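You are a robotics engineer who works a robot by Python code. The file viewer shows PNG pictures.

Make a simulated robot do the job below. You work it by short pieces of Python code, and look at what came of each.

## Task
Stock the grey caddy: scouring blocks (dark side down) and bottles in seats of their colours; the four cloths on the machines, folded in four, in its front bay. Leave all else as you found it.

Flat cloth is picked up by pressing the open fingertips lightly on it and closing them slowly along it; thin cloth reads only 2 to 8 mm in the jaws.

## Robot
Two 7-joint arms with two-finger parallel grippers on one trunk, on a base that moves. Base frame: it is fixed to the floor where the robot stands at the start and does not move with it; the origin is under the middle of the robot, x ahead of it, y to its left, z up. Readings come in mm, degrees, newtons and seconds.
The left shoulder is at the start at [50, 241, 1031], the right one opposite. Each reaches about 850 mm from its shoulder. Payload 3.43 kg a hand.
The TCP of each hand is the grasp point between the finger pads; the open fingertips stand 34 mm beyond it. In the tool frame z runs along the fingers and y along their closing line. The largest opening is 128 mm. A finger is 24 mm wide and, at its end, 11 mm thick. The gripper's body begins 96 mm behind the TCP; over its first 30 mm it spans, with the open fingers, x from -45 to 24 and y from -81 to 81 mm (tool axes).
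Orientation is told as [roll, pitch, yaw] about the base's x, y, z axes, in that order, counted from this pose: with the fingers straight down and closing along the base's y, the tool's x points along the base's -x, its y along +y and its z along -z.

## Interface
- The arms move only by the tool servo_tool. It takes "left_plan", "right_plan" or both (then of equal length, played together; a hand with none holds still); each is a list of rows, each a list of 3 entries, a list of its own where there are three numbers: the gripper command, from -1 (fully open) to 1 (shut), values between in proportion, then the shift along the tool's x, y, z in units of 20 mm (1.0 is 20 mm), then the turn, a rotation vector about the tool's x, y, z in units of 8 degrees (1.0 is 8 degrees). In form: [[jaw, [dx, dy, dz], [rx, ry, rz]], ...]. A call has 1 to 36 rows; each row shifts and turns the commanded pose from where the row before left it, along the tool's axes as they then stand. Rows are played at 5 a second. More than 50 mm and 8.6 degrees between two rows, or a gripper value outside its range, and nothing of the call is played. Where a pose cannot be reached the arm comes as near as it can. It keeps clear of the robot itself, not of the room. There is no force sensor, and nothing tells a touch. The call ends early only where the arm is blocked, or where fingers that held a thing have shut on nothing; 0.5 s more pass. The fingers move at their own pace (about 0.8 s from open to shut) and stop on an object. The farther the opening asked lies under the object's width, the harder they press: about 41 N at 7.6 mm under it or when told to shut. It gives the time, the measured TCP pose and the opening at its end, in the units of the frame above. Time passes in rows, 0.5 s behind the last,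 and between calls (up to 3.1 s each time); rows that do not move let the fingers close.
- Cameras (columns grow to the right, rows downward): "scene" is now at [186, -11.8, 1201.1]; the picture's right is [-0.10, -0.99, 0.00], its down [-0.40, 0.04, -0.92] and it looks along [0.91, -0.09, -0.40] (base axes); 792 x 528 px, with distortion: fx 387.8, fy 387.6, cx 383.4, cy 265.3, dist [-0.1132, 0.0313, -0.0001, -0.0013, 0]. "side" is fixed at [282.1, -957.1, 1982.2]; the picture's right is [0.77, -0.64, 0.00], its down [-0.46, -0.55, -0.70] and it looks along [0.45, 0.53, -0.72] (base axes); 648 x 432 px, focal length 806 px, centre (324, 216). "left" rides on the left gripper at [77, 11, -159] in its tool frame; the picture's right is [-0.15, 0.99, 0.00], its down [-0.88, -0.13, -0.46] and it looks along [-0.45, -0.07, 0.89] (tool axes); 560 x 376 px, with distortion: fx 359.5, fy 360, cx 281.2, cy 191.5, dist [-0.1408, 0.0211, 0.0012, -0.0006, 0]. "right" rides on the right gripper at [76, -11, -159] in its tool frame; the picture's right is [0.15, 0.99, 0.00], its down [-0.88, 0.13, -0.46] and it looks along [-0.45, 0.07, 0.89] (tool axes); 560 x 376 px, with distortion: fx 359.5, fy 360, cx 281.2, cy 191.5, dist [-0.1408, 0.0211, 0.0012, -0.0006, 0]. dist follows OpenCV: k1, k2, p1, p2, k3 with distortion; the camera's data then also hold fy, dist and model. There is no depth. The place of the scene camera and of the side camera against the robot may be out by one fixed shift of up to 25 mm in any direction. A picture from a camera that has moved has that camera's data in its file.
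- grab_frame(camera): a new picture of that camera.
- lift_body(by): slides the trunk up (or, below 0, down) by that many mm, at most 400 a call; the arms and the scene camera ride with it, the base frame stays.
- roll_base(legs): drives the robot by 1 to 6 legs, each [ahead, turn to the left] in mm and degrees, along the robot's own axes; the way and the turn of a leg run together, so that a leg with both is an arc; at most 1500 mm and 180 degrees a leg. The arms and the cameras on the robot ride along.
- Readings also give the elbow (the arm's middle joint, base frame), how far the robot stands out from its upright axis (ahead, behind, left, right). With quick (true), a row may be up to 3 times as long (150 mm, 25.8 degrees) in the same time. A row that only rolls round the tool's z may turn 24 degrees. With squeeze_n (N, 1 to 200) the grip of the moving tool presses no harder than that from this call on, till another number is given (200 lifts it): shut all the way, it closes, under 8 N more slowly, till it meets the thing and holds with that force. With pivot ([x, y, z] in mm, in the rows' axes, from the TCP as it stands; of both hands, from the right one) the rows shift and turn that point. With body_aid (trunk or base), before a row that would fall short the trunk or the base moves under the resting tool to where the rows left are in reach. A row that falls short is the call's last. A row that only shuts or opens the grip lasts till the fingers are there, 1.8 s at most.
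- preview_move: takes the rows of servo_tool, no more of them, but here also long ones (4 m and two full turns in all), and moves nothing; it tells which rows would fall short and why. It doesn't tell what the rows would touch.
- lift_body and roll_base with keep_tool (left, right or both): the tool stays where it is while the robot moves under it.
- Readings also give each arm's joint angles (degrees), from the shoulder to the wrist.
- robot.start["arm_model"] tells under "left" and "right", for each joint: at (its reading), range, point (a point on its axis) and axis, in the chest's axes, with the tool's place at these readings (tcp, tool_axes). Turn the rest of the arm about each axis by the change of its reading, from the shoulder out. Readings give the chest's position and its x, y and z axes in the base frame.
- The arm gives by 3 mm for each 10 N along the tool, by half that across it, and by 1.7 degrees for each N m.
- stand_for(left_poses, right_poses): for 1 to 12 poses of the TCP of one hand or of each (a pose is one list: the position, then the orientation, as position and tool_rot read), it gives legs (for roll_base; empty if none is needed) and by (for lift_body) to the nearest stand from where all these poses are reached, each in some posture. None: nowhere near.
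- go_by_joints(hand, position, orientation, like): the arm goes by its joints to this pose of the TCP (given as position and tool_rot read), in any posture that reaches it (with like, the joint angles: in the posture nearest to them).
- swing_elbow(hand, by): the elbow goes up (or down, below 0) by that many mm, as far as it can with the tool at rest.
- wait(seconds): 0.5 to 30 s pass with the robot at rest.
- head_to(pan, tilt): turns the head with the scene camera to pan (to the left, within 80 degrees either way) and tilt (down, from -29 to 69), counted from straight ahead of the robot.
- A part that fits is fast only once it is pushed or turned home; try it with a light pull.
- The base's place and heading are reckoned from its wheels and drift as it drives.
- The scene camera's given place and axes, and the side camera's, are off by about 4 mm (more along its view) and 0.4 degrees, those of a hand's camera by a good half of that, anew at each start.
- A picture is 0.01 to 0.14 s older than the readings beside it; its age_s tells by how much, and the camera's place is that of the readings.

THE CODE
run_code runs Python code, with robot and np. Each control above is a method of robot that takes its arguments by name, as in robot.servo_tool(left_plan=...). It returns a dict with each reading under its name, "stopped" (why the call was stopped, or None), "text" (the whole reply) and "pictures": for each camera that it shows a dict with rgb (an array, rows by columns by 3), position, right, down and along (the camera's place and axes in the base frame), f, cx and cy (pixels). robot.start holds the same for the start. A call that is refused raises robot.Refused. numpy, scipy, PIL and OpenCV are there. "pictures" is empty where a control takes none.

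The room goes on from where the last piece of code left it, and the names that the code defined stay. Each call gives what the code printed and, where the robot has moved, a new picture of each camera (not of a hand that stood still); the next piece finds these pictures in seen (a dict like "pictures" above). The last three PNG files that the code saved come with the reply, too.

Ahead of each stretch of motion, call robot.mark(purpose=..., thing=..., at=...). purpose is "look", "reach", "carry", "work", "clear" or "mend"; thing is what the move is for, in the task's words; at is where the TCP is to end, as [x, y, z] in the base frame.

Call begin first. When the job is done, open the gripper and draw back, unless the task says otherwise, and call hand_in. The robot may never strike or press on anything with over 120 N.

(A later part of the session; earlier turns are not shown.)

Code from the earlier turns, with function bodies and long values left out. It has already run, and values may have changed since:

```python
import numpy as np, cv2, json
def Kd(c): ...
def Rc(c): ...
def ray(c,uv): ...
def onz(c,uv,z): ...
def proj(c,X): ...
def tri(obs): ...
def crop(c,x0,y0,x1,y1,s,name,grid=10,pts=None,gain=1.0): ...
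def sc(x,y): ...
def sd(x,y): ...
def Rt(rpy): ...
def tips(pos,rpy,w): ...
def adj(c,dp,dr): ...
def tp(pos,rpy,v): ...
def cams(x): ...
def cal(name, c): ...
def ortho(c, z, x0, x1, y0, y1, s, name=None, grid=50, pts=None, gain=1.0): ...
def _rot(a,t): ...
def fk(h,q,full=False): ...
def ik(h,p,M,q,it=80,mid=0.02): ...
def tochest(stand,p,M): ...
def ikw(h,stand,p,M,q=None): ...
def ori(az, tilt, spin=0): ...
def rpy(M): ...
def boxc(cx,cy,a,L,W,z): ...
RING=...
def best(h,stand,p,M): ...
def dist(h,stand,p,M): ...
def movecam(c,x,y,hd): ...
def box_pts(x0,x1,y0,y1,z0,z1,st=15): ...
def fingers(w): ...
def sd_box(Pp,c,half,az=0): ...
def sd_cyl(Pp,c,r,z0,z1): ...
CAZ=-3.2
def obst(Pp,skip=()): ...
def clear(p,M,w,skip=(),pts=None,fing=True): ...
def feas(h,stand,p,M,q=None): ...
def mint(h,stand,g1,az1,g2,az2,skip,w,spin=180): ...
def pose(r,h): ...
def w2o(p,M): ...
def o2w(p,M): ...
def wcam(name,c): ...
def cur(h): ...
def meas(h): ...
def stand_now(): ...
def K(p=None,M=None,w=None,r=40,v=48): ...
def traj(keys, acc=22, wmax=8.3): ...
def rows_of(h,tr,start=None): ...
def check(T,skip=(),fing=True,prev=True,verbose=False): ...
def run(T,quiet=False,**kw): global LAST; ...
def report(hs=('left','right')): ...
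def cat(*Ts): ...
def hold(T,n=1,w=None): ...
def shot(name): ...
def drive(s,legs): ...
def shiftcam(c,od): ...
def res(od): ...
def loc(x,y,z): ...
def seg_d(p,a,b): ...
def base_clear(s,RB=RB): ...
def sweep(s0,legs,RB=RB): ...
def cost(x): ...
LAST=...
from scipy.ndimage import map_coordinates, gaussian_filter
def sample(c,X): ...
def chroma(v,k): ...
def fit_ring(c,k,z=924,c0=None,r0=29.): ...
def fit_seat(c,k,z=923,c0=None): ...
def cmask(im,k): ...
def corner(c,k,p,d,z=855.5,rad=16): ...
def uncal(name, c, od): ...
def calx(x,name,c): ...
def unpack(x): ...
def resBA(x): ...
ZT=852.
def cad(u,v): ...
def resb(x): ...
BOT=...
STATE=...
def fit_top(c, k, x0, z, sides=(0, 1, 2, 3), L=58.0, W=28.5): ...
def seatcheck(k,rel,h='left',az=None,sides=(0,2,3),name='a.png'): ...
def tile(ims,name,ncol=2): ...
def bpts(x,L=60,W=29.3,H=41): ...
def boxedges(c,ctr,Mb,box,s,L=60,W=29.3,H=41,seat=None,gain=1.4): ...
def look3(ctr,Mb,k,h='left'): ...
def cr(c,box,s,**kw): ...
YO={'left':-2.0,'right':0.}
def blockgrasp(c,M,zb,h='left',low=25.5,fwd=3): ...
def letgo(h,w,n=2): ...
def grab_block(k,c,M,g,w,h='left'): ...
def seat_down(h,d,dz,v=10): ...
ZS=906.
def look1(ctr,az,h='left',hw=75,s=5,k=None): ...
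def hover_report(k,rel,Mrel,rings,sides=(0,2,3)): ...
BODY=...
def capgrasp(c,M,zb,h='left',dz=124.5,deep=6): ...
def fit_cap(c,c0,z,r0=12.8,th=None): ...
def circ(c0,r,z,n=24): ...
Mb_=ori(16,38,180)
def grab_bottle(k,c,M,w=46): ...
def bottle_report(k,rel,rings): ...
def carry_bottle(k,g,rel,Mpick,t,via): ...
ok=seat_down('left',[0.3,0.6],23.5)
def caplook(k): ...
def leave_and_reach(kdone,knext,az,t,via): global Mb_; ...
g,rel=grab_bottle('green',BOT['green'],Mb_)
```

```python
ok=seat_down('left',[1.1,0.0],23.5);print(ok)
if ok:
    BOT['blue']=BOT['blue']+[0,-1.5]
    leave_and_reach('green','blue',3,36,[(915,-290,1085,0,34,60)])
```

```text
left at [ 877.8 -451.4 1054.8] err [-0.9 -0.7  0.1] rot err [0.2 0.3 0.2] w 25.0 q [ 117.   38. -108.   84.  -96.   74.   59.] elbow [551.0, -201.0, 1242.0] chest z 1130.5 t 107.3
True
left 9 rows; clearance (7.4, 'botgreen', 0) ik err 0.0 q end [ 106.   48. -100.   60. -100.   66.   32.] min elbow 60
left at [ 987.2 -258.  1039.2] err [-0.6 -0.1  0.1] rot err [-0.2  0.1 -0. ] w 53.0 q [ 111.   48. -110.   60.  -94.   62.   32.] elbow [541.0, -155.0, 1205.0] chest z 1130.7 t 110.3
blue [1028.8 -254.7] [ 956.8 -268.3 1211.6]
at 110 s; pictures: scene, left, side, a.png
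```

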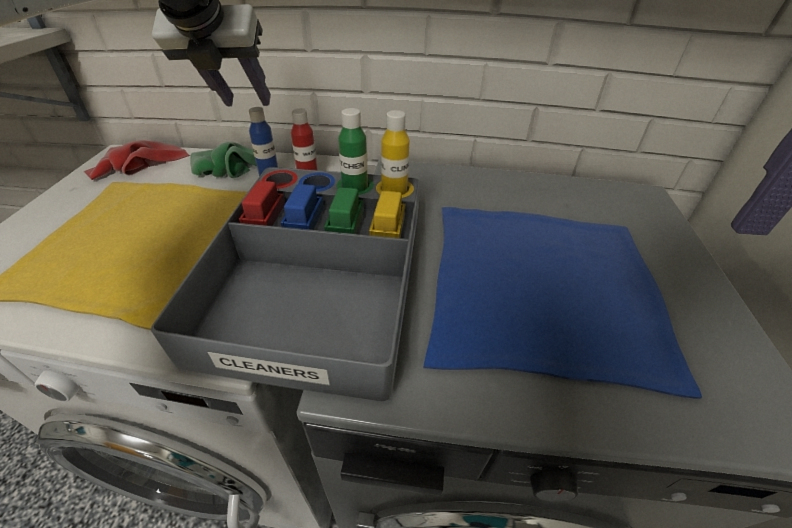

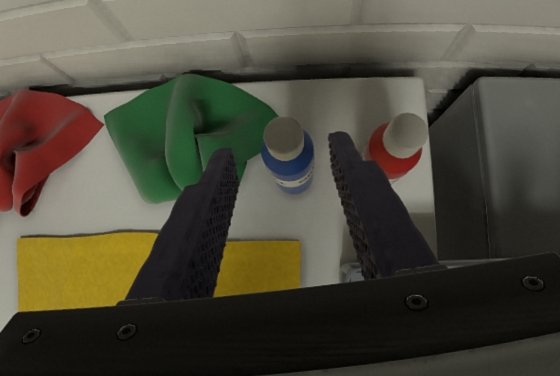

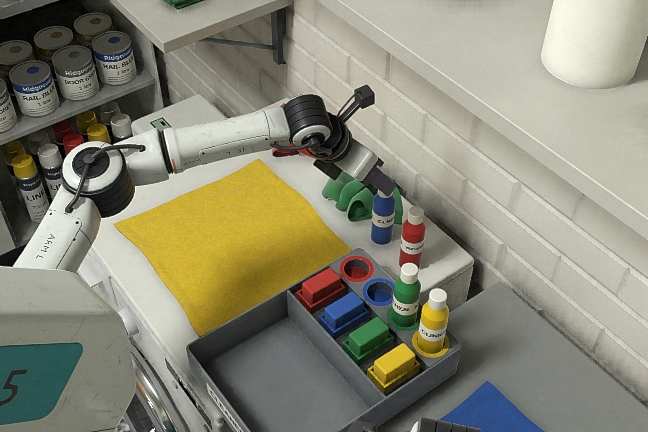

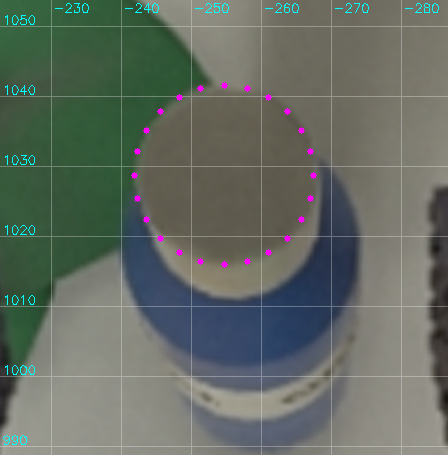

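```python
HEAP2=shot('left')
BOT['blue']=np.array([1028.7,-255.3])
g,rel=grab_bottle('blue',BOT['blue'],Mb_);print(rel)
if 21<LAST['left_gripper_width']<29:
    pl=carry_bottle('blue',g,rel,Mb_,36,[(975,-280,953,0,35),(905,-375,955,-3,25)])
    if pl is not None:bottle_report('blue',rel,())
```

```text
left at [1011.5 -257.1  999.3] err [-0.8  0.   0.1] rot err [ 0.2  0.1 -0. ] w 24.5 q [ 105.   44. -109.   52.  -93.   58.   29.] elbow [557.0, -176.0, 1185.0] chest z 1130.7 t 112.8
[-72.4  -1.  129.5]
left 10 rows; clearance (36.7, 'botgreen', 9) ik err 0.0 q end [ 114.   50.  -99.   91. -103.   77.   54.] min elbow 50
bottle clearance (np.float64(16.6), 'caddyback', array([ 896., -388.,  941.]))
left at [ 878.2 -389.1 1077. ] err [-0.4 -0.8 -0.3] rot err [ 0.2 -0.   0.1] w 24.5 q [ 121.   48. -110.   91.  -99.   72.   56.] elbow [524.0, -148.0, 1241.0] chest z 1131.2 t 115.2
model [ 895.8 -388.7  929.7] ring [ 895.9 -387.4]
at 115 s; pictures: scene, left, side, a.png
```

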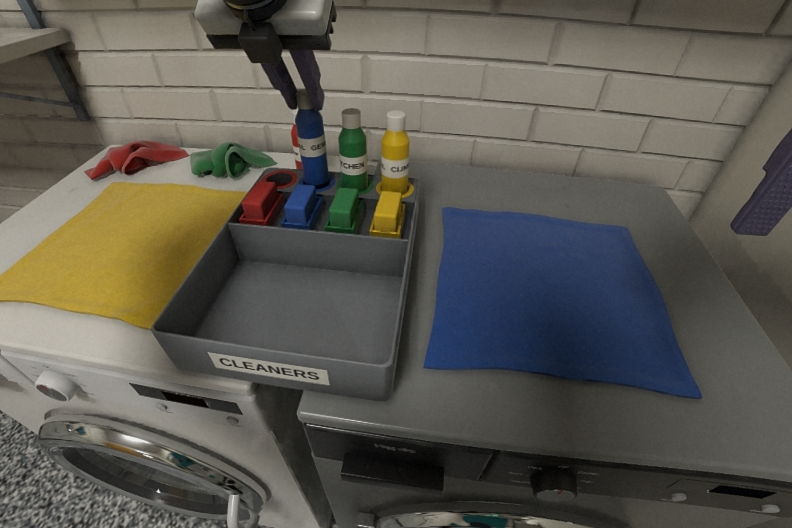

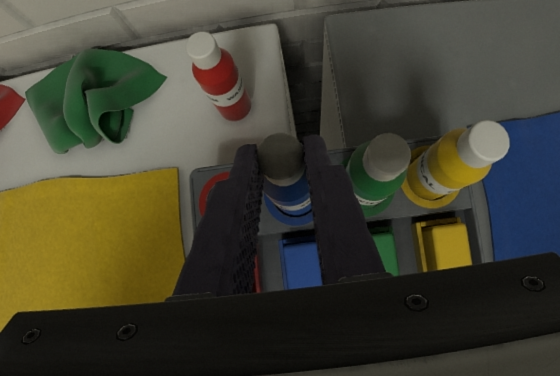

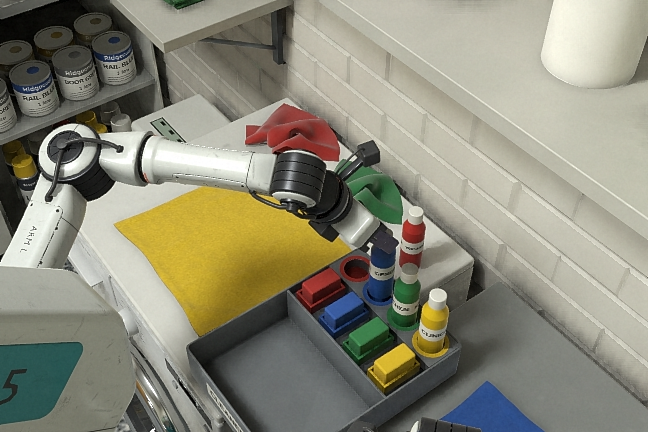

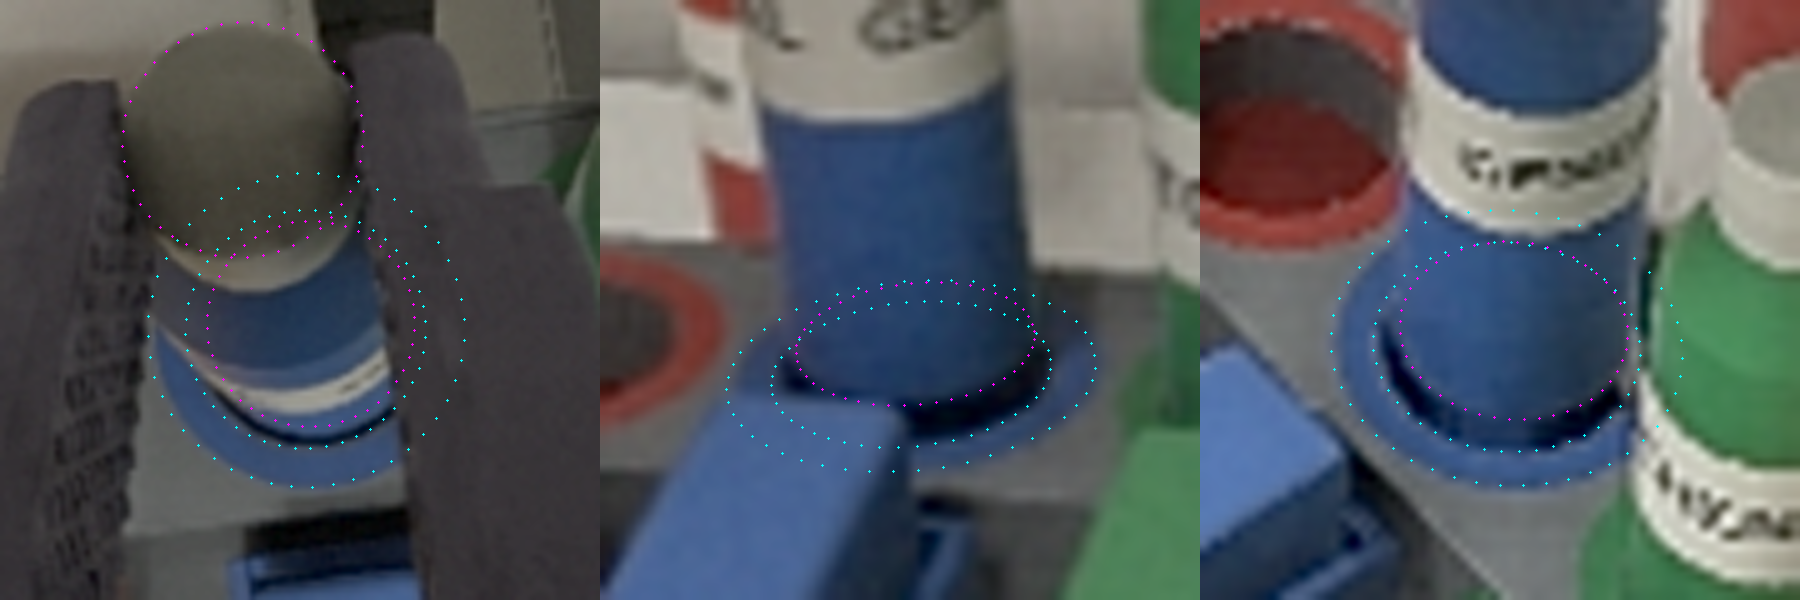

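```python
HEAP3=shot('left')
ok=seat_down('left',[0.4,0.0],23.3);print(ok)
if ok:
    BOT['red']=BOT['red']+[0,-1.5]
    STATE['bot']['blue']=np.r_[RING['blue'],ZS]
    M_=ori(-8,33,180);print(clear(capgrasp(BOT['red'],M_,ZT),M_,46,('botred',)),dist('left',stand_now(),capgrasp(BOT['red'],M_,ZT),M_))
    leave_and_reach('blue','red',-8,33,[(935,-345,1095,-6,34,50)])
```

```text
left at [ 878.9 -388.7 1054. ] err [-0.1 -0.4  0. ] rot err [0.2 0.1 0.1] w 24.5 q [ 119.   49. -110.   93. -101.   70.   57.] elbow [526.0, -146.0, 1232.0] chest z 1131.2 t 116.2
True
(np.float64(32.3), 'botblue') 574.4869708113771
left 7 rows; clearance (7.4, 'botblue', 0) ik err 0.0 q end [106.  41. -99.  55. -93.  67.  22.] min elbow 55
left at [ 986.8 -331.1 1040.9] err [-0.6 -0.6 -0.3] rot err [ 0.   0.2 -0. ] w 53.5 q [ 109.   40. -107.   55.  -88.   64.   22.] elbow [558.0, -191.0, 1207.0] chest z 1130.2 t 118.8
red [1025.3 -334.8] [ 964.  -337.2 1214.7]
at 119 s; pictures: scene, left, side, a.png
```

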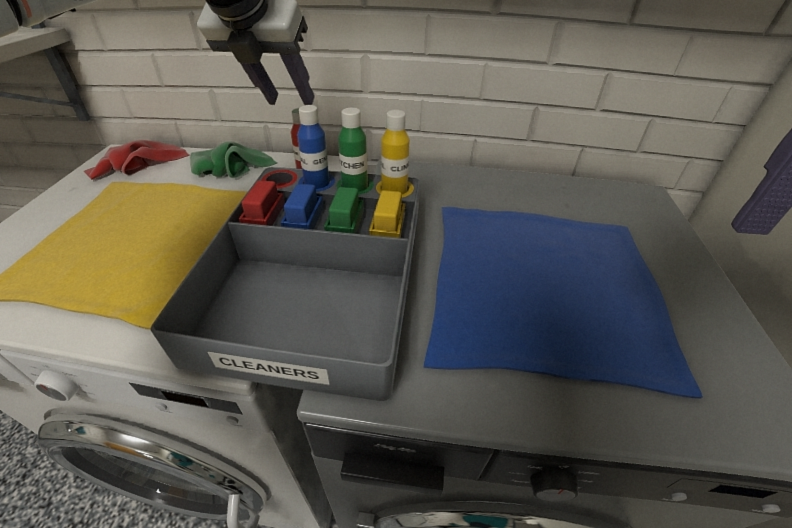

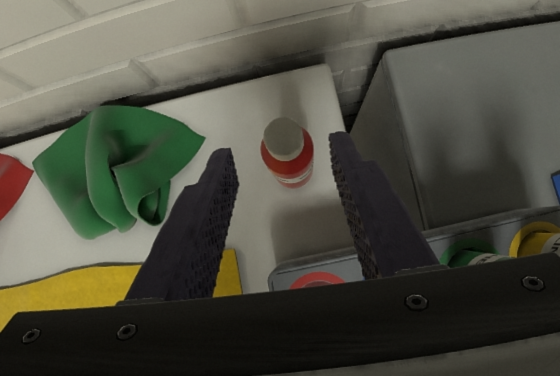

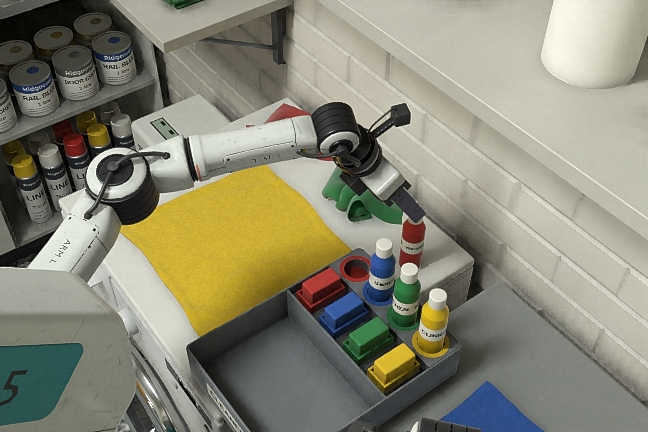

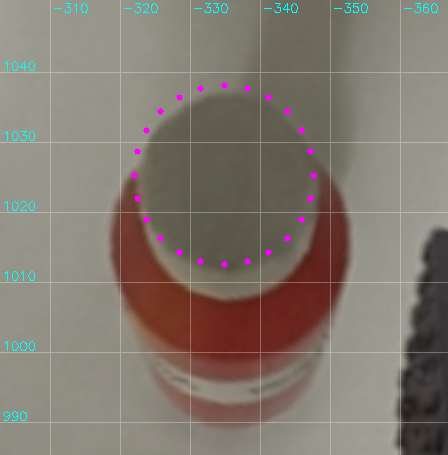

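```python
HEAP4=shot('left')
BOT['red']=np.array([1024.3,-335.5])
g,rel=grab_bottle('red',BOT['red'],Mb_);print(rel)
if 21<LAST['left_gripper_width']<29:
    pl=carry_bottle('red',g,rel,Mb_,33,[(985,-328,953,-5,35)])
    if pl is not None:bottle_report('red',rel,())
```

```text
left at [1008.2 -334.4 1000.5] err [-0.8 -0.   0.5] rot err [ 0.   0.2 -0. ] w 24.5 q [ 104.   37. -106.   48.  -87.   60.   19.] elbow [571.0, -211.0, 1186.0] chest z 1130.2 t 121.4
[-66.9  -1.  133.5]
left 9 rows; clearance (36.9, 'botblue', 8) ik err 0.0 q end [115.  56. -99.  88. -99.  78.  44.] min elbow 46
bottle clearance (np.float64(15.8), 'caddyback', array([ 900., -326.,  940.]))
left at [ 882.4 -326.9 1078.4] err [-0.6 -0.6 -0. ] rot err [ 0.2  0.2 -0.3] w 24.5 q [ 123.   54. -110.   88.  -94.   74.   44.] elbow [507.0, -119.0, 1231.0] chest z 1130.5 t 123.6
model [ 898.5 -326.4  929.9] ring [ 899.4 -325.3]
at 124 s; pictures: scene, left, side, a.png
```

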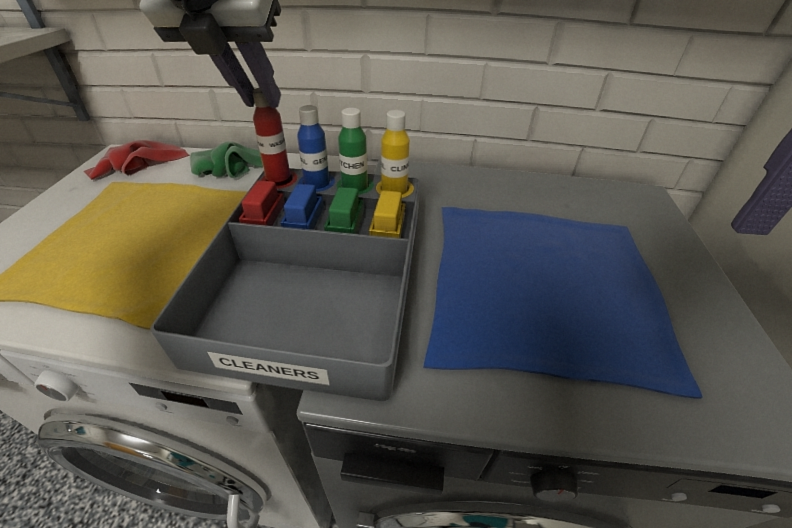

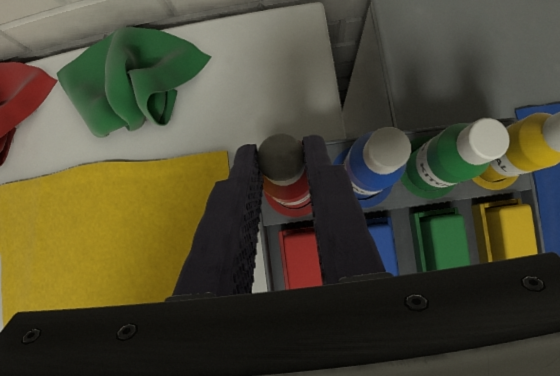

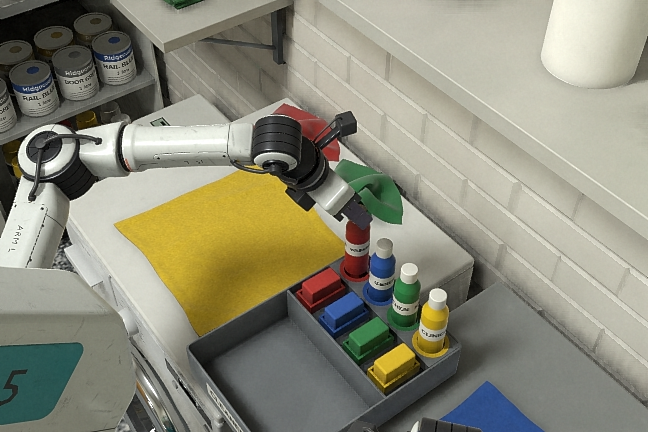

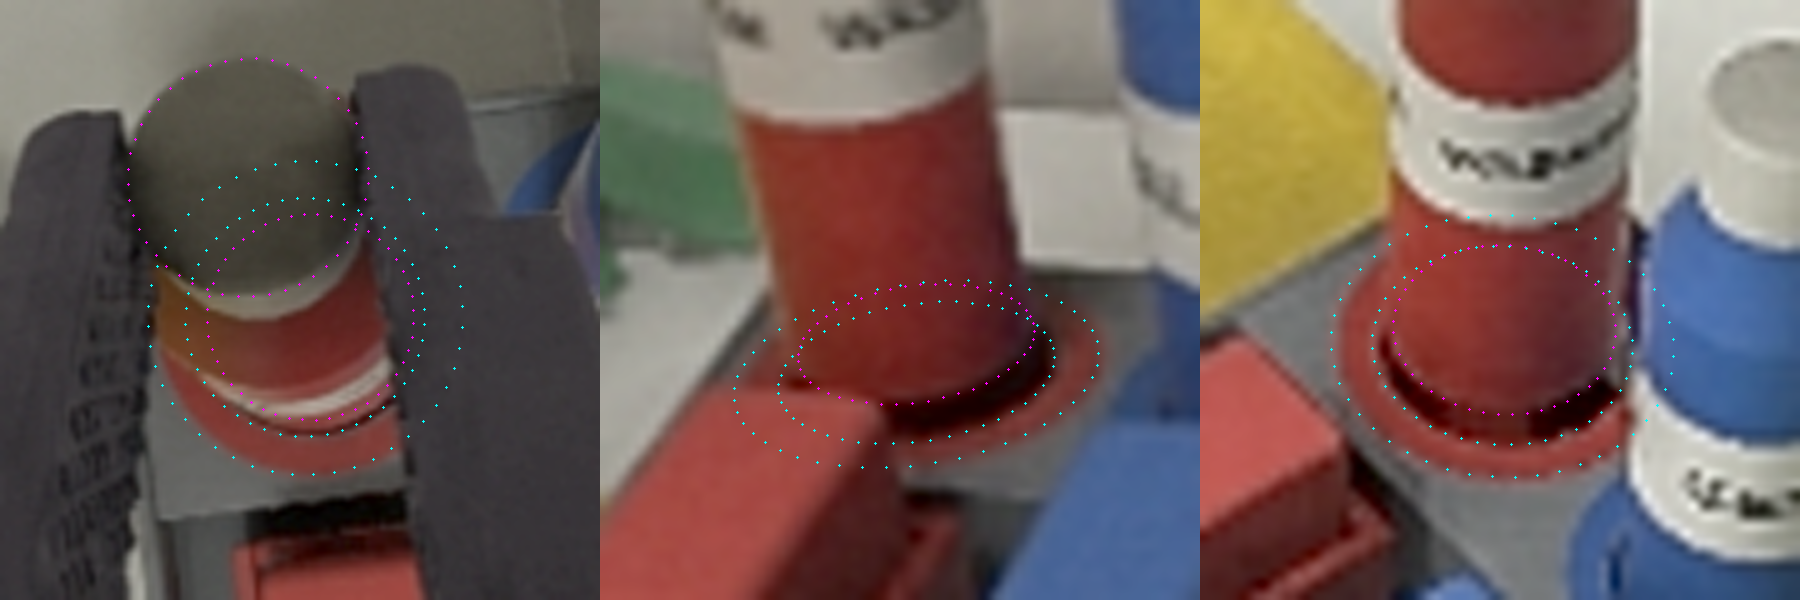

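```python
HEAP5=shot('left')
ok=seat_down('left',[0.8,0.0],23.5);print(ok);STATE['bot']['red']=np.r_[RING['red'],ZS]
def outline(c,k,z,box,s=2,thr=None):
    im=ortho(c,z,*box,s,grid=0);m=gaussian_filter(cmask(im,k),1);thr=thr or .5*np.percentile(m[m>.1],60)
    cs,_=cv2.findContours((m>thr).astype(np.uint8),cv2.RETR_EXTERNAL,cv2.CHAIN_APPROX_NONE);cn=max(cs,key=cv2.contourArea)[:,0,:]
    return np.c_[box[1]-(cn[:,1]+.5)/s,box[3]-(cn[:,0]+.5)/s]
def quad(o,az=CAZ):
    u=(o-o.mean(0))@_rot([0,0,1],np.radians(az))[:2,:2];return np.array([o[np.argmax(u@d)] for d in[(-1,1),(-1,-1),(1,-1),(1,1)]])
o=outline(shot('scene'),'blue',854.5,(560,1000,-960,-545));Q=quad(o);print(Q,np.linalg.norm(Q-np.roll(Q,-1,0),axis=1))
for y in(-660,-750,-850):
    xs=o[np.abs(o[:,1]-y)<3,0];print(y,xs.min(),xs.max(),(xs.min()+xs.max())/2)
Mp=ori(-4,0,270);PL=np.array([780,-660,886.]);PR=np.array([768.5,-845,886.]);pc,Mc=cur('left')
T=traj({'left':[K(pc-32*Mc[:,2]+[0,0,18],w=46,r=25),K([775,-500,1075],ori(-4,14,232),w=52,r=120),K(PL+[0,5,85],Mp,w=56,r=50),K(PL+[0,0,25],Mp,w=56)],
        'right':[K(cur('right')[0]+[15,-5,-5]),K([690,-845,1050]),K(PR+[0,0,85],Mp,w=56),K(PR+[0,0,25],Mp,w=56)]})
check(T,skip=('botred',))
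def handgap(T):
    from scipy.spatial import cKDTree
    return min(cKDTree(BODY@a[1].T+a[0]).query(BODY@b[1].T+b[0])[0].min() for a,b in zip(T['left'],T['right'])).round()
print('hand gap',handgap(T))
```

```text
left at [ 883.9 -326.6 1054.4] err [ 0.  -0.2 -0.5] rot err [ 0.2  0.3 -0.3] w 24.5 q [ 120.   55. -111.   90.  -96.   71.   46.] elbow [508.0, -117.0, 1222.0] chest z 1130.5 t 124.6
True
[[ 621.2 -567.2]
 [ 602.2 -889.2]
 [ 923.8 -914.8]
 [ 945.8 -595.2]] [322.6 322.5 320.3 325.7]
-660 626.25 945.75 786.0
-750 617.25 944.25 780.75
-850 604.25 928.75 766.5
left 16 rows; clearance (25.0, 'table', 15) ik err 0.0 q end [  97.   -2. -104.   42.  -74.   86.  143.] min elbow 42
right 16 rows; clearance (25.0, 'table', 15) ik err 0.0 q end [  98.   12. -107.   43.  -73.   85.  -72.] min elbow 43
every row is in reach
hand gap 39.0
at 125 s; pictures: scene, left, side
```

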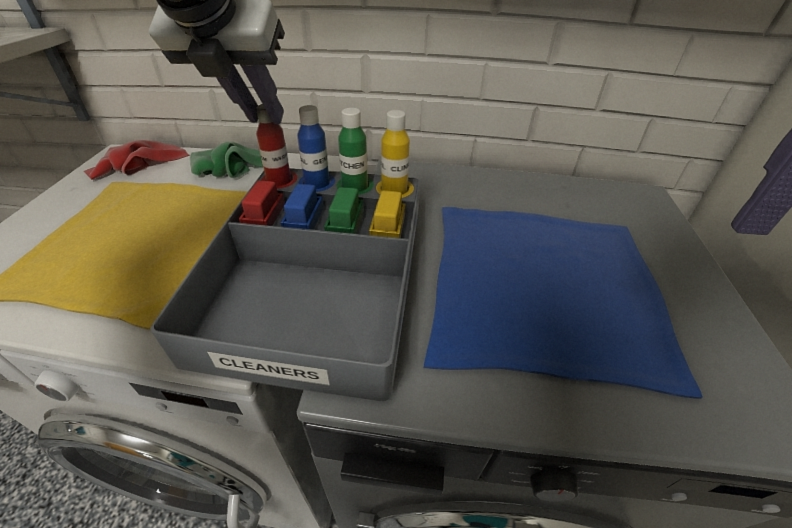

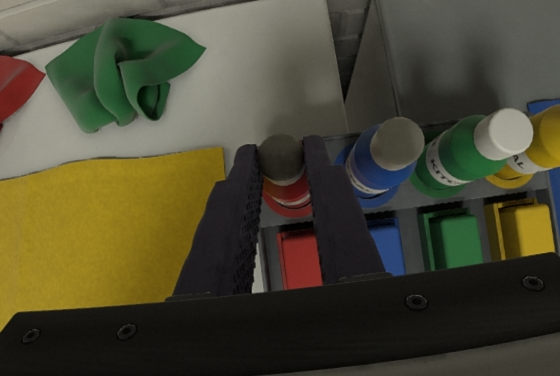

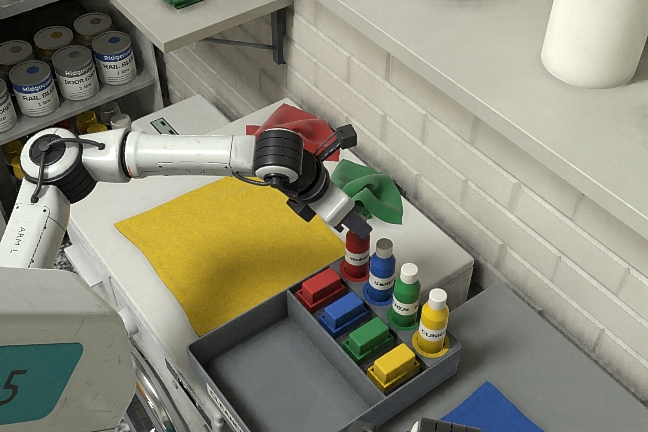

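```python
def tcp_of(tip,M): return np.array(tip,float)-34*M[:,2]
def simpath(h,keys,q0):
    st_=stand_now();q=np.array(q0,float)
    for p,M in keys:
        q,e,a,pts=ikw(h,st_,p,M,q);print('  ',h,p.round(),q.round(),'e %.0f %.0f'%(e,a),pts[3].round())
PL=np.array([783,-660,886.]);PR=np.array([768,-845,886.])
for h,P_,q0 in(('left',PL,[105,-2,-120,42,-60,80,143]),('right',PR,[105,10,-120,43,-60,80,-72])):
    d=np.array([0,20 if h=='left' else 20,0])
    simpath(h,[(P_,ori(-4.5,0,270)),(tcp_of(P_+d+[-10,0,120],ori(-4.5,8,270)),ori(-4.5,8,270)),(tcp_of(P_+d+[-70,0,40],ori(-4.5,18,270)),ori(-4.5,18,270)),(tcp_of(P_+d+[-130,0,-12],ori(-4.5,25,270)),ori(-4.5,25,270))],q0)
```

```text
left [ 783. -660.  886.] [  97.   -4. -112.   40.  -69.   81.  141.] e 0 0 [ 599. -425. 1160.]
   left [ 768. -640. 1040.] [ 115.    5. -107.   58.  -68.   88.  150.] e 0 0 [ 589. -375. 1256.]
   left [ 703. -639.  958.] [ 132.   -0. -134.   91.  -60.   53.  170.] e 0 0 [ 539. -387. 1329.]
   left [ 639. -639.  905.] [ 148.  -21. -145.  104.  -39.   31.  170.] e 21 5 [ 440. -469. 1365.]
   right [ 768. -845.  886.] [  97.   12. -111.   43.  -71.   82.  -71.] e 0 0 [ 475. -899. 1159.]
   right [ 753. -825. 1040.] [ 112.   19. -104.   59.  -73.   88.  -62.] e 0 0 [ 441. -926. 1239.]
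   right [ 688. -824.  958.] [ 108.   38. -105.   98.  -90.   73.  -40.] e 0 0 [  383. -1008.  1207.]
   right [ 624. -824.  905.] [ 101.   50. -105.  121. -110.   69.  -24.] e 0 0 [  339. -1047.  1167.]
at 125 s; pictures: none, as the robot has not moved
```

```python
for h,P_,q0 in(('left',PL,[105,-2,-120,42,-60,80,-39]),('right',PR,[105,10,-120,43,-60,80,110])):
    d=np.array([0,20,0])
    simpath(h,[(P_,ori(-4.5,0,90)),(tcp_of(P_+d+[0,0,120],ori(-4.5,6,90)),ori(-4.5,6,90)),(tcp_of(P_+d+[-65,0,40],ori(-4.5,14,90)),ori(-4.5,14,90)),(tcp_of(P_+d+[-125,0,-12],ori(-4.5,20,90)),ori(-4.5,20,90))],q0)
Mp=ori(-4.5,0,90)
T=traj({'left':[K(pc-32*Mc[:,2]+[0,0,18],w=46,r=25),K([775,-480,1075],ori(-4,16,140),w=52,r=120),K(PL+[0,5,95],ori(-4.5,2,100),w=56,r=50),K(PL+[0,0,25],Mp,w=56)],
        'right':[K(cur('right')[0]+[10,-10,-5],ori(-4,0,255)),K([670,-850,1060],ori(-4,0,178)),K(PR+[0,0,95],ori(-4.5,0,110),w=56),K(PR+[0,0,25],Mp,w=56)]})
check(T,skip=('botred',));print('hand gap',handgap(T))
```

```text
left [ 783. -660.  886.] [  96.   -3. -110.   40.  -70.   82.  -39.] e 0 0 [ 600. -424. 1157.]
   left [ 779. -640. 1040.] [ 112.    3. -103.   50.  -71.   92.  -34.] e 0 0 [ 592. -387. 1241.]
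   left [ 710. -639.  959.] [ 110.   12. -106.   86.  -83.   78.   -8.] e 0 0 [ 604. -341. 1231.]
   left [ 646. -639.  906.] [ 108.   10. -109.  103.  -96.   75.   14.] e 0 0 [ 608. -349. 1217.]
   right [ 768. -845.  886.] [  97.   12. -112.   43.  -71.   81.  109.] e 0 0 [ 475. -899. 1160.]
   right [ 764. -825. 1040.] [ 111.   14. -105.   50.  -71.   91.  114.] e 0 0 [ 453. -905. 1235.]
   right [ 695. -824.  959.] [ 109.   35. -106.   92.  -85.   75.  136.] e 0 0 [ 395. -996. 1211.]
   right [ 631. -824.  906.] [ 101.   47. -104.  115. -103.   71.  151.] e 0 0 [  352. -1039.  1170.]
left 25 rows; clearance (25.0, 'table', 24) ik err 0.0 q end [ 95.  -3. -99.  40. -79.  88. -38.] min elbow 40
right 25 rows; clearance (25.0, 'table', 24) ik err 0.0 q end [  99.   12. -110.   43.  -71.   84.  109.] min elbow 41
every row is in reach
hand gap 39.0
at 125 s; pictures: scene, side
```

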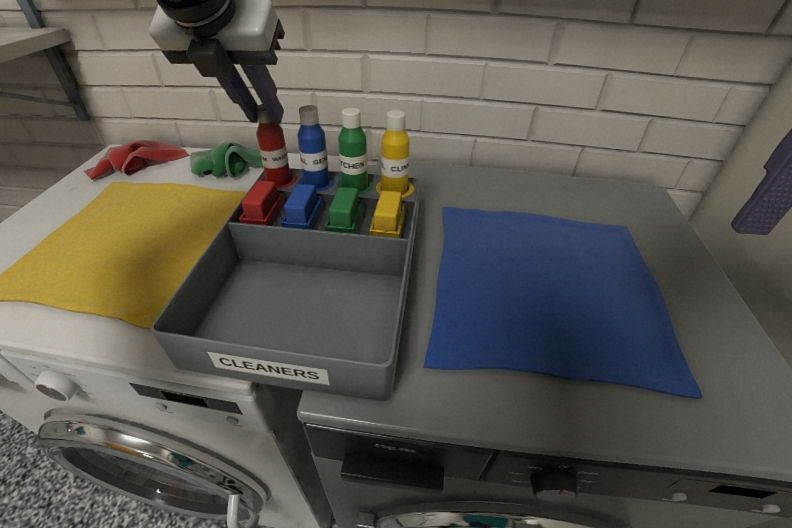

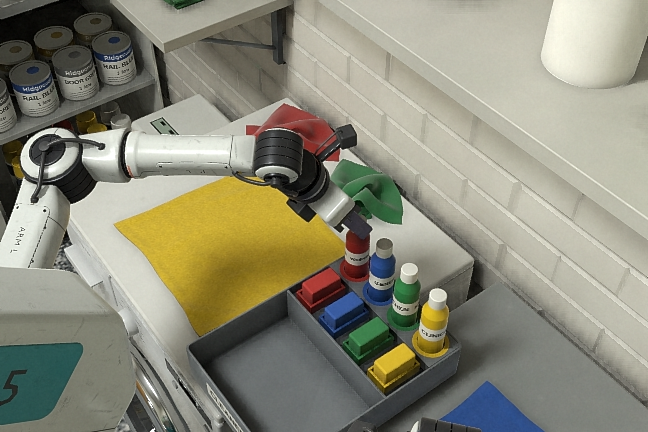

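```python
robot.mark(purpose='clear',thing='red bottle',at=w2o(pc-45*Mc[:,2],Mc)[0].tolist())
run(letgo('left',44,1),quiet=True)
T=traj({'left':[K(pc-32*Mc[:,2]+[0,0,18],w=46,r=25),K([775,-480,1075],ori(-4,16,140),w=52,r=120),K(PL+[0,5,95],ori(-4.5,2,100),w=56,r=50),K(PL+[0,0,20],Mp,w=56)],
        'right':[K(cur('right')[0]+[12,-5,-5],ori(-4,0,258)),K([680,-845,1060],ori(-4,0,185)),K(PR+[0,0,95],ori(-4.5,0,112),w=56),K(PR+[0,0,20],Mp,w=56)]})
robot.mark(purpose='reach',thing='blue cloth',at=w2o(PL,Mp)[0].tolist())
run(T)
cl,cr_=shot('left'),shot('right')
tile([ortho(c,854.5,580,980,-960,-540,1.6,pts=[PL,PR]) for c in(cl,cr_)],'a.png')
```

```text
left at [ 781.2 -660.   906.1] err [-1.8  0.   0.1] rot err [ 0.   0.1 -0. ] w 56.5 q [  96.   -2. -103.   41.  -76.   86.  -38.] elbow [569.0, -421.0, 1158.0] chest z 1130.7 t 130.6
right at [ 767.8 -845.3  905.8] err [-0.2 -0.3 -0.2] rot err [0.1 0.2 0.1] w 55.0 q [ 103.    9. -126.   43.  -56.   79.  105.] elbow [436.0, -885.0, 1191.0] chest z 1130.7 t 130.6
at 131 s; pictures: scene, right, left, side, a.png
```

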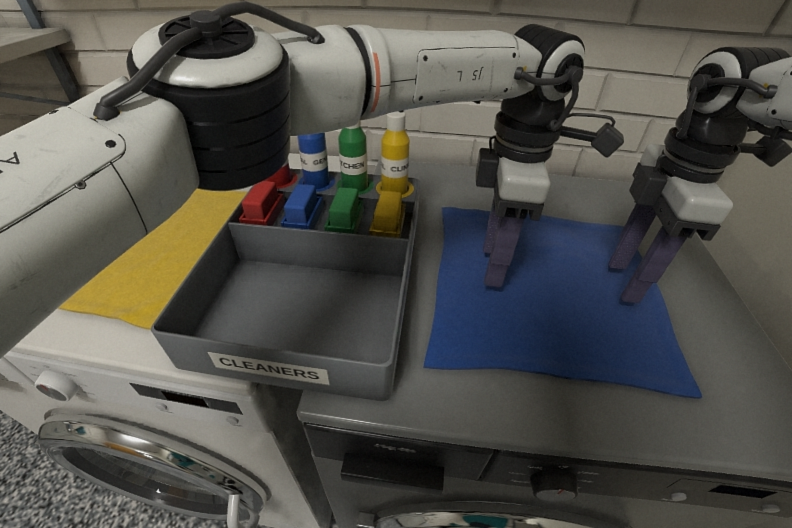

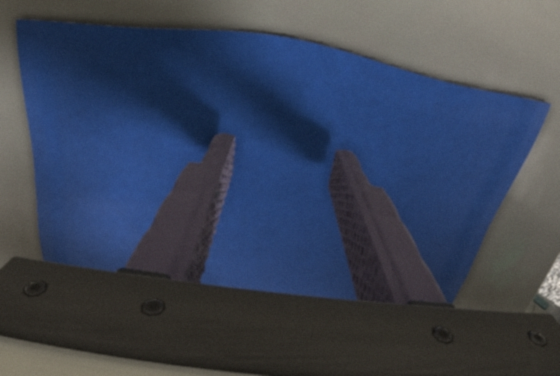

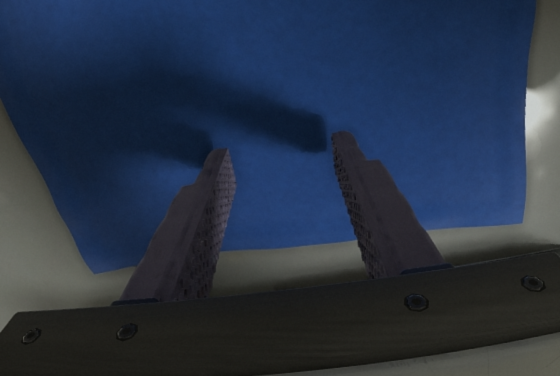

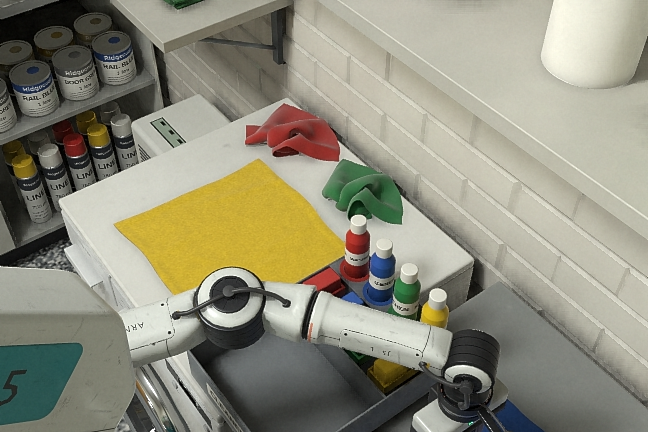

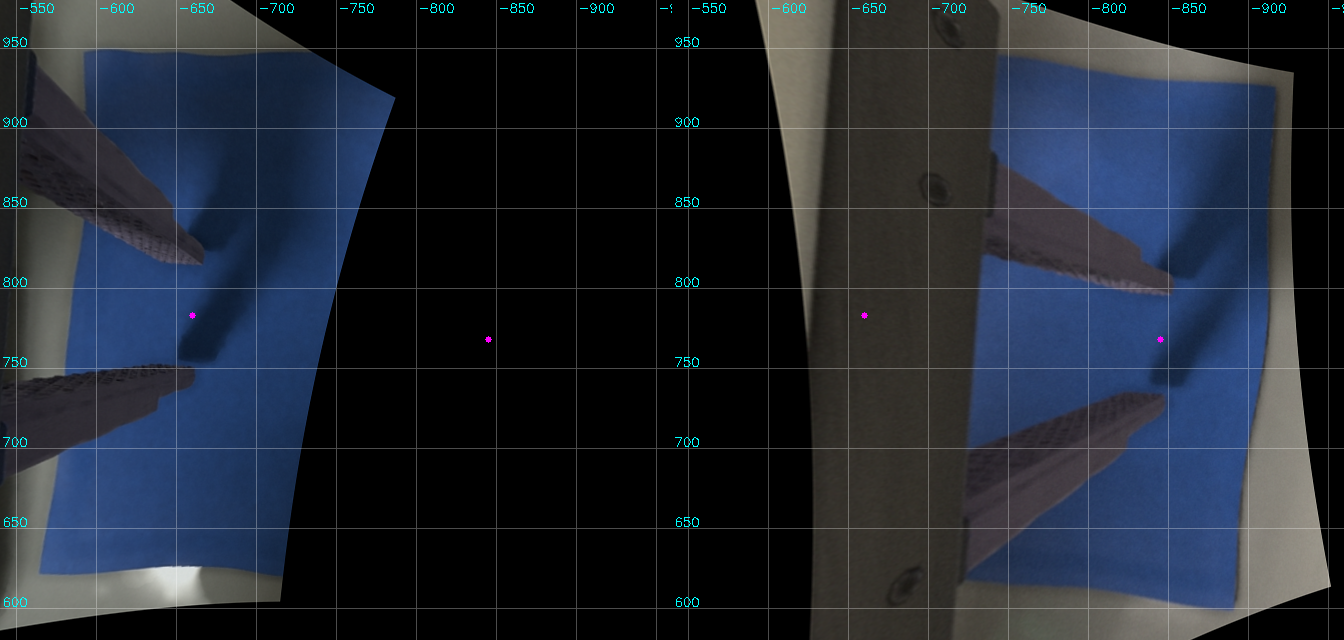

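```python
PL=np.array([785.5,-660,887.]);PR=np.array([767.5,-845,887.])
T=traj({'left':[K(PL,Mp,v=9)],'right':[K(PR,Mp,v=9)]})
robot.mark(purpose='work',thing='blue cloth',at=w2o(PL,Mp)[0].tolist())
run(T,squeeze_n=35)
```

```text
left at [ 784.  -659.5  888.3] err [-1.5  0.5  1.3] rot err [0.  0.  0.1] w 56.5 q [  94.   -3. -103.   40.  -77.   85.  -38.] elbow [569.0, -423.0, 1148.0] chest z 1130.8 t 131.6
right at [ 767.9 -845.2  888.3] err [ 0.4 -0.2  1.3] rot err [0.  0.1 0.2] w 55.0 q [ 102.    9. -126.   43.  -56.   77.  106.] elbow [438.0, -886.0, 1182.0] chest z 1130.8 t 131.6
at 132 s; pictures: scene, right, left, side
```

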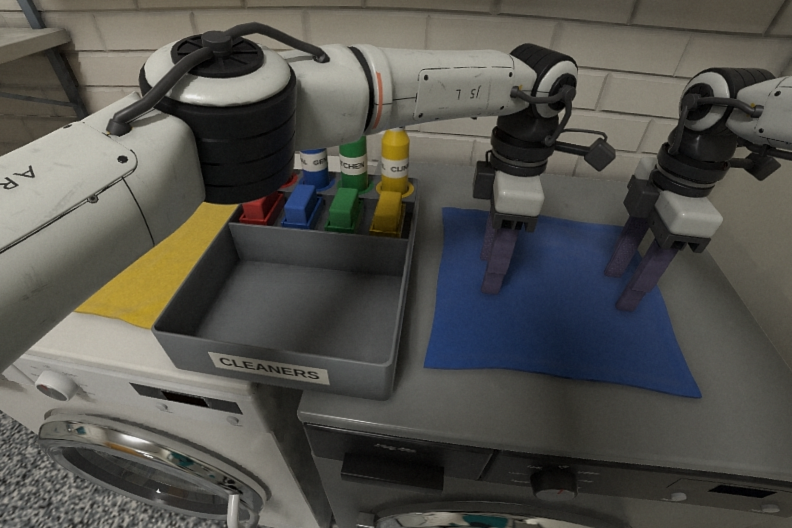

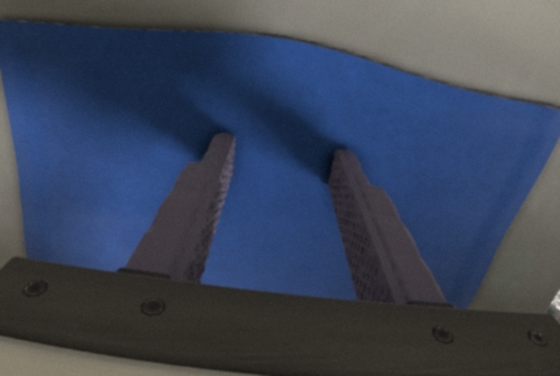

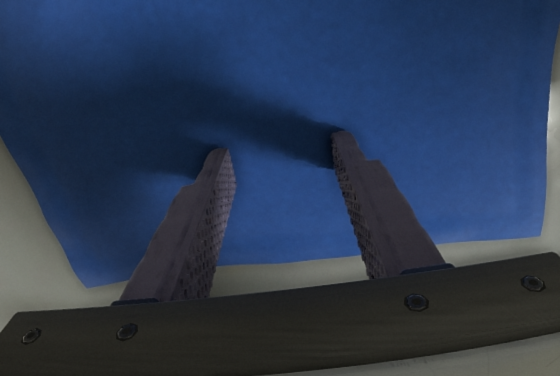

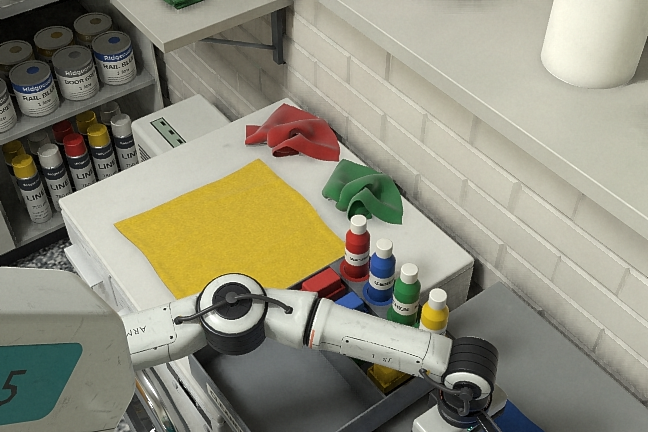

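```python
def pinch(hs,w0,step=8,**kw):
    ws=list(np.arange(w0-step,13,-step))+[0]
    return run({h:[(*cur(h),w) for w in ws] for h in hs},**kw)
pinch(('left','right'),56,squeeze_n=35)
```

```text
left at [ 784.  -659.9  889.3] err [-1.5  0.1  2.3] rot err [-0.1 -0.2 -0.2] w 7.0 q [  94.   -3. -103.   40.  -77.   84.  -38.] elbow [569.0, -423.0, 1148.0] chest z 1130.7 t 134.6
right at [ 767.1 -844.9  888.5] err [-0.4  0.1  1.5] rot err [ 0.1 -0.1  0.2] w 5.8 q [ 102.   10. -126.   44.  -56.   76.  106.] elbow [436.0, -888.0, 1183.0] chest z 1130.7 t 134.6
at 135 s; pictures: scene, right, left, side
```

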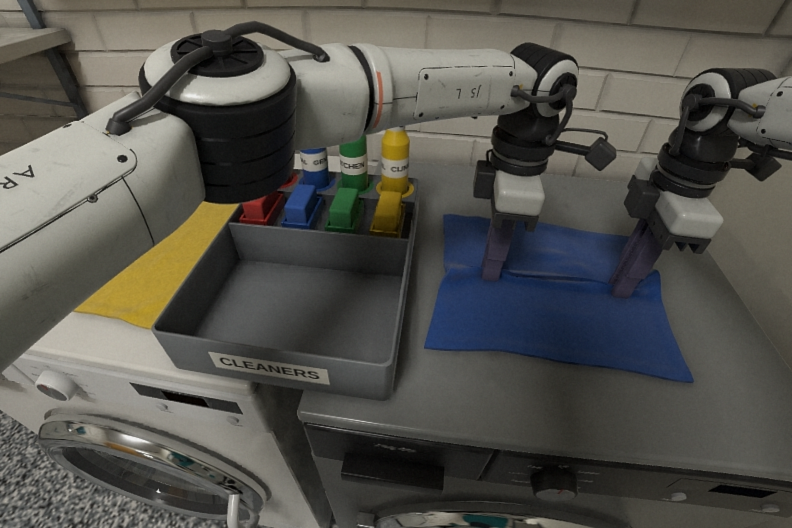

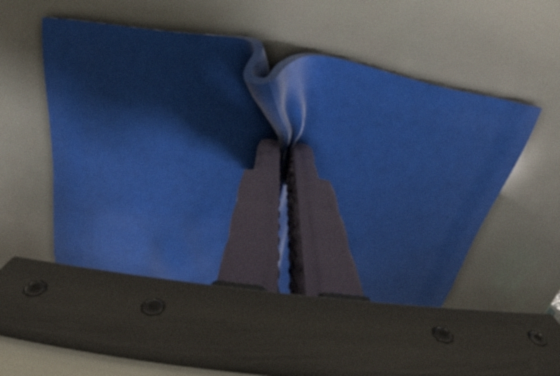

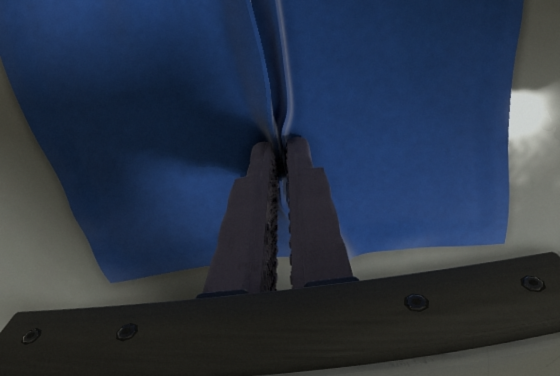

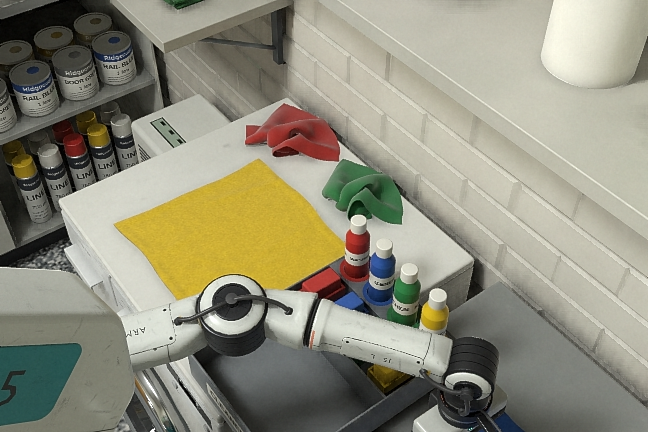

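```python
def tip_of(h): p,M=cur(h);return p+34*M[:,2]
def two(keys,hs=('left','right'),az=-4.5,spin=90,base=None,acc=14):
    # keys: (offset of the fingertips, tilt, w, r, v), the same for both hands
    base=base or {h:tip_of(h) for h in hs}
    return traj({h:[K(tcp_of(base[h]+d,ori(az,t,spin[h] if isinstance(spin,dict) else spin)),ori(az,t,spin[h] if isinstance(spin,dict) else spin),w=w,r=r,v=v) for d,t,w,r,v in keys] for h in hs},acc=acc)
BASE={h:tip_of(h) for h in('left','right')}
T=two([(np.array([0,3,60]),2,None,40,25),(np.array([8,20,165]),8,None,40,32)],base=BASE)
check(T,skip=('table',))
robot.mark(purpose='work',thing='blue cloth, first fold',at=w2o(*T['left'][-1][:2])[0].tolist())
run(T)
```

```text
left 8 rows; clearance (94.2, 'tshelf', 7) ik err 0.0 q end [110.   3. -98.  48. -77.  94. -35.] min elbow 39
right 8 rows; clearance (101.2, 'tshelf', 7) ik err 0.0 q end [ 113.   13. -108.   49.  -68.   89.  113.] min elbow 44
every row is in reach
left at [ 787.7 -639.4 1052.4] err [-1.1  0.2  0.7] rot err [ 0.1  0.1 -0.1] w 6.8 q [ 112.    2. -101.   49.  -74.   93.  -35.] elbow [559.0, -390.0, 1241.0] chest z 1130.3 t 136.6
right at [ 770.2 -824.6 1051.6] err [-0.6  0.1 -0.1] rot err [ 0.1 -0.   0.2] w 5.8 q [ 119.   11. -121.   50.  -56.   84.  110.] elbow [406.0, -888.0, 1268.0] chest z 1130.3 t 136.6
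at 137 s; pictures: scene, right, left, side
```

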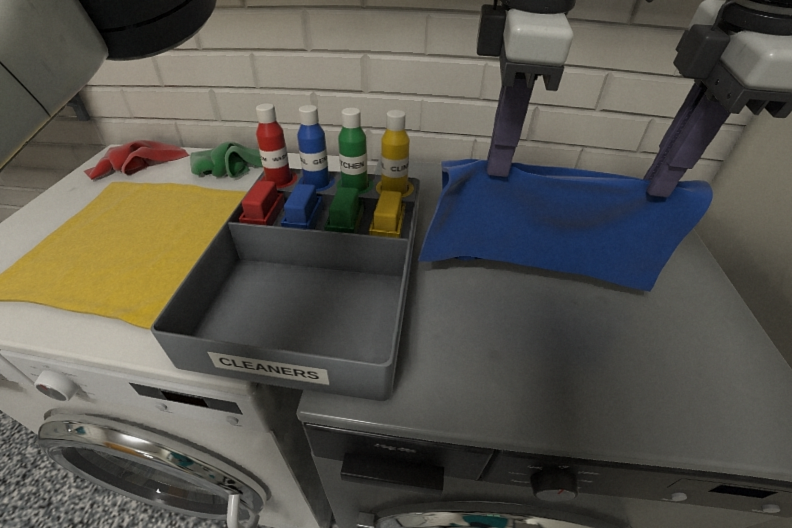

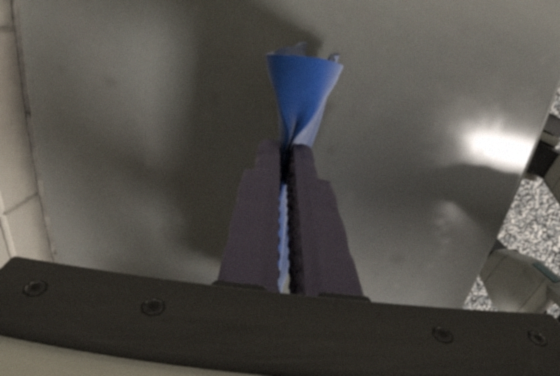

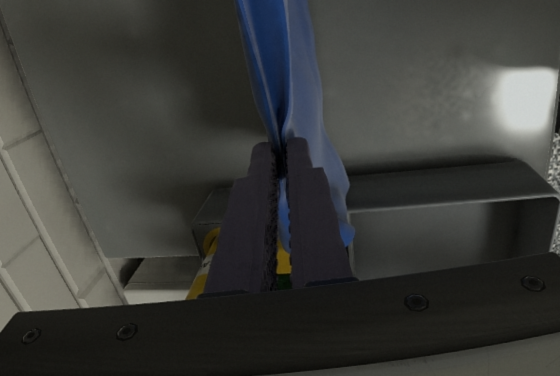

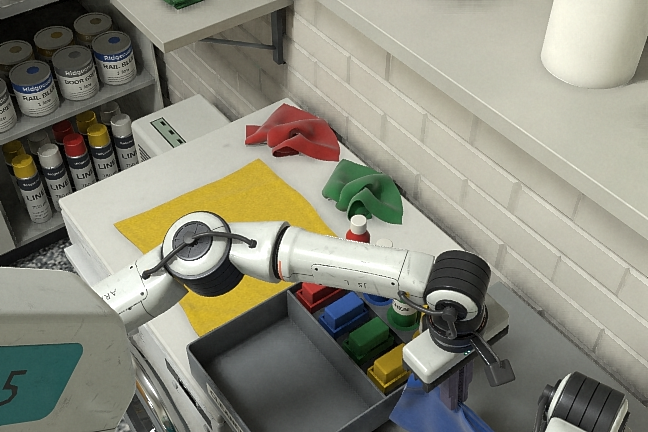

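```python
c=shot('scene')
for uv,x in(((421,259),770),((650,290),745),((535,275),765)):
    v=ray(c,uv);print(c['position']+v*(x-c['position'][0])/v[0])
T=two([(np.array([2,20,136]),9,None,20,22),(np.array([-72,23,58]),15,None,60,22),(np.array([-132,27,15]),20,None,40,18)],base=BASE)
check(T,skip=('table',),prev=False)
run(T)
```

```text
[ 770.  -558.4  887. ]
[ 745.  -871.   880.8]
[ 765.  -716.8  875.8]
left 12 rows; clearance (77.3, 'caddyR', 11) ik err 0.0 q end [ 106.   12. -108.  105.  -98.   77.   15.] min elbow 51
right 12 rows; clearance (35.6, 'arm-rwall', 11) ik err 0.0 q end [ 107.   45. -111.  117. -102.   67.  154.] min elbow 53
left at [ 640.6 -631.6  899.7] err [-1.3  0.5 -0.2] rot err [ 0.1  0.1 -0.2] w 6.8 q [ 109.   11. -111.  106.  -96.   73.   15.] elbow [575.0, -347.0, 1224.0] chest z 1130.7 t 141.6
right at [ 623.5 -817.   900.2] err [-0.4  0.1  0.3] rot err [0.1 0.1 0.1] w 5.8 q [ 117.   41. -125.  117.  -97.   58.  156.] elbow [316.0, -1016.0, 1233.0] chest z 1130.7 t 141.6
at 142 s; pictures: scene, right, left, side
```

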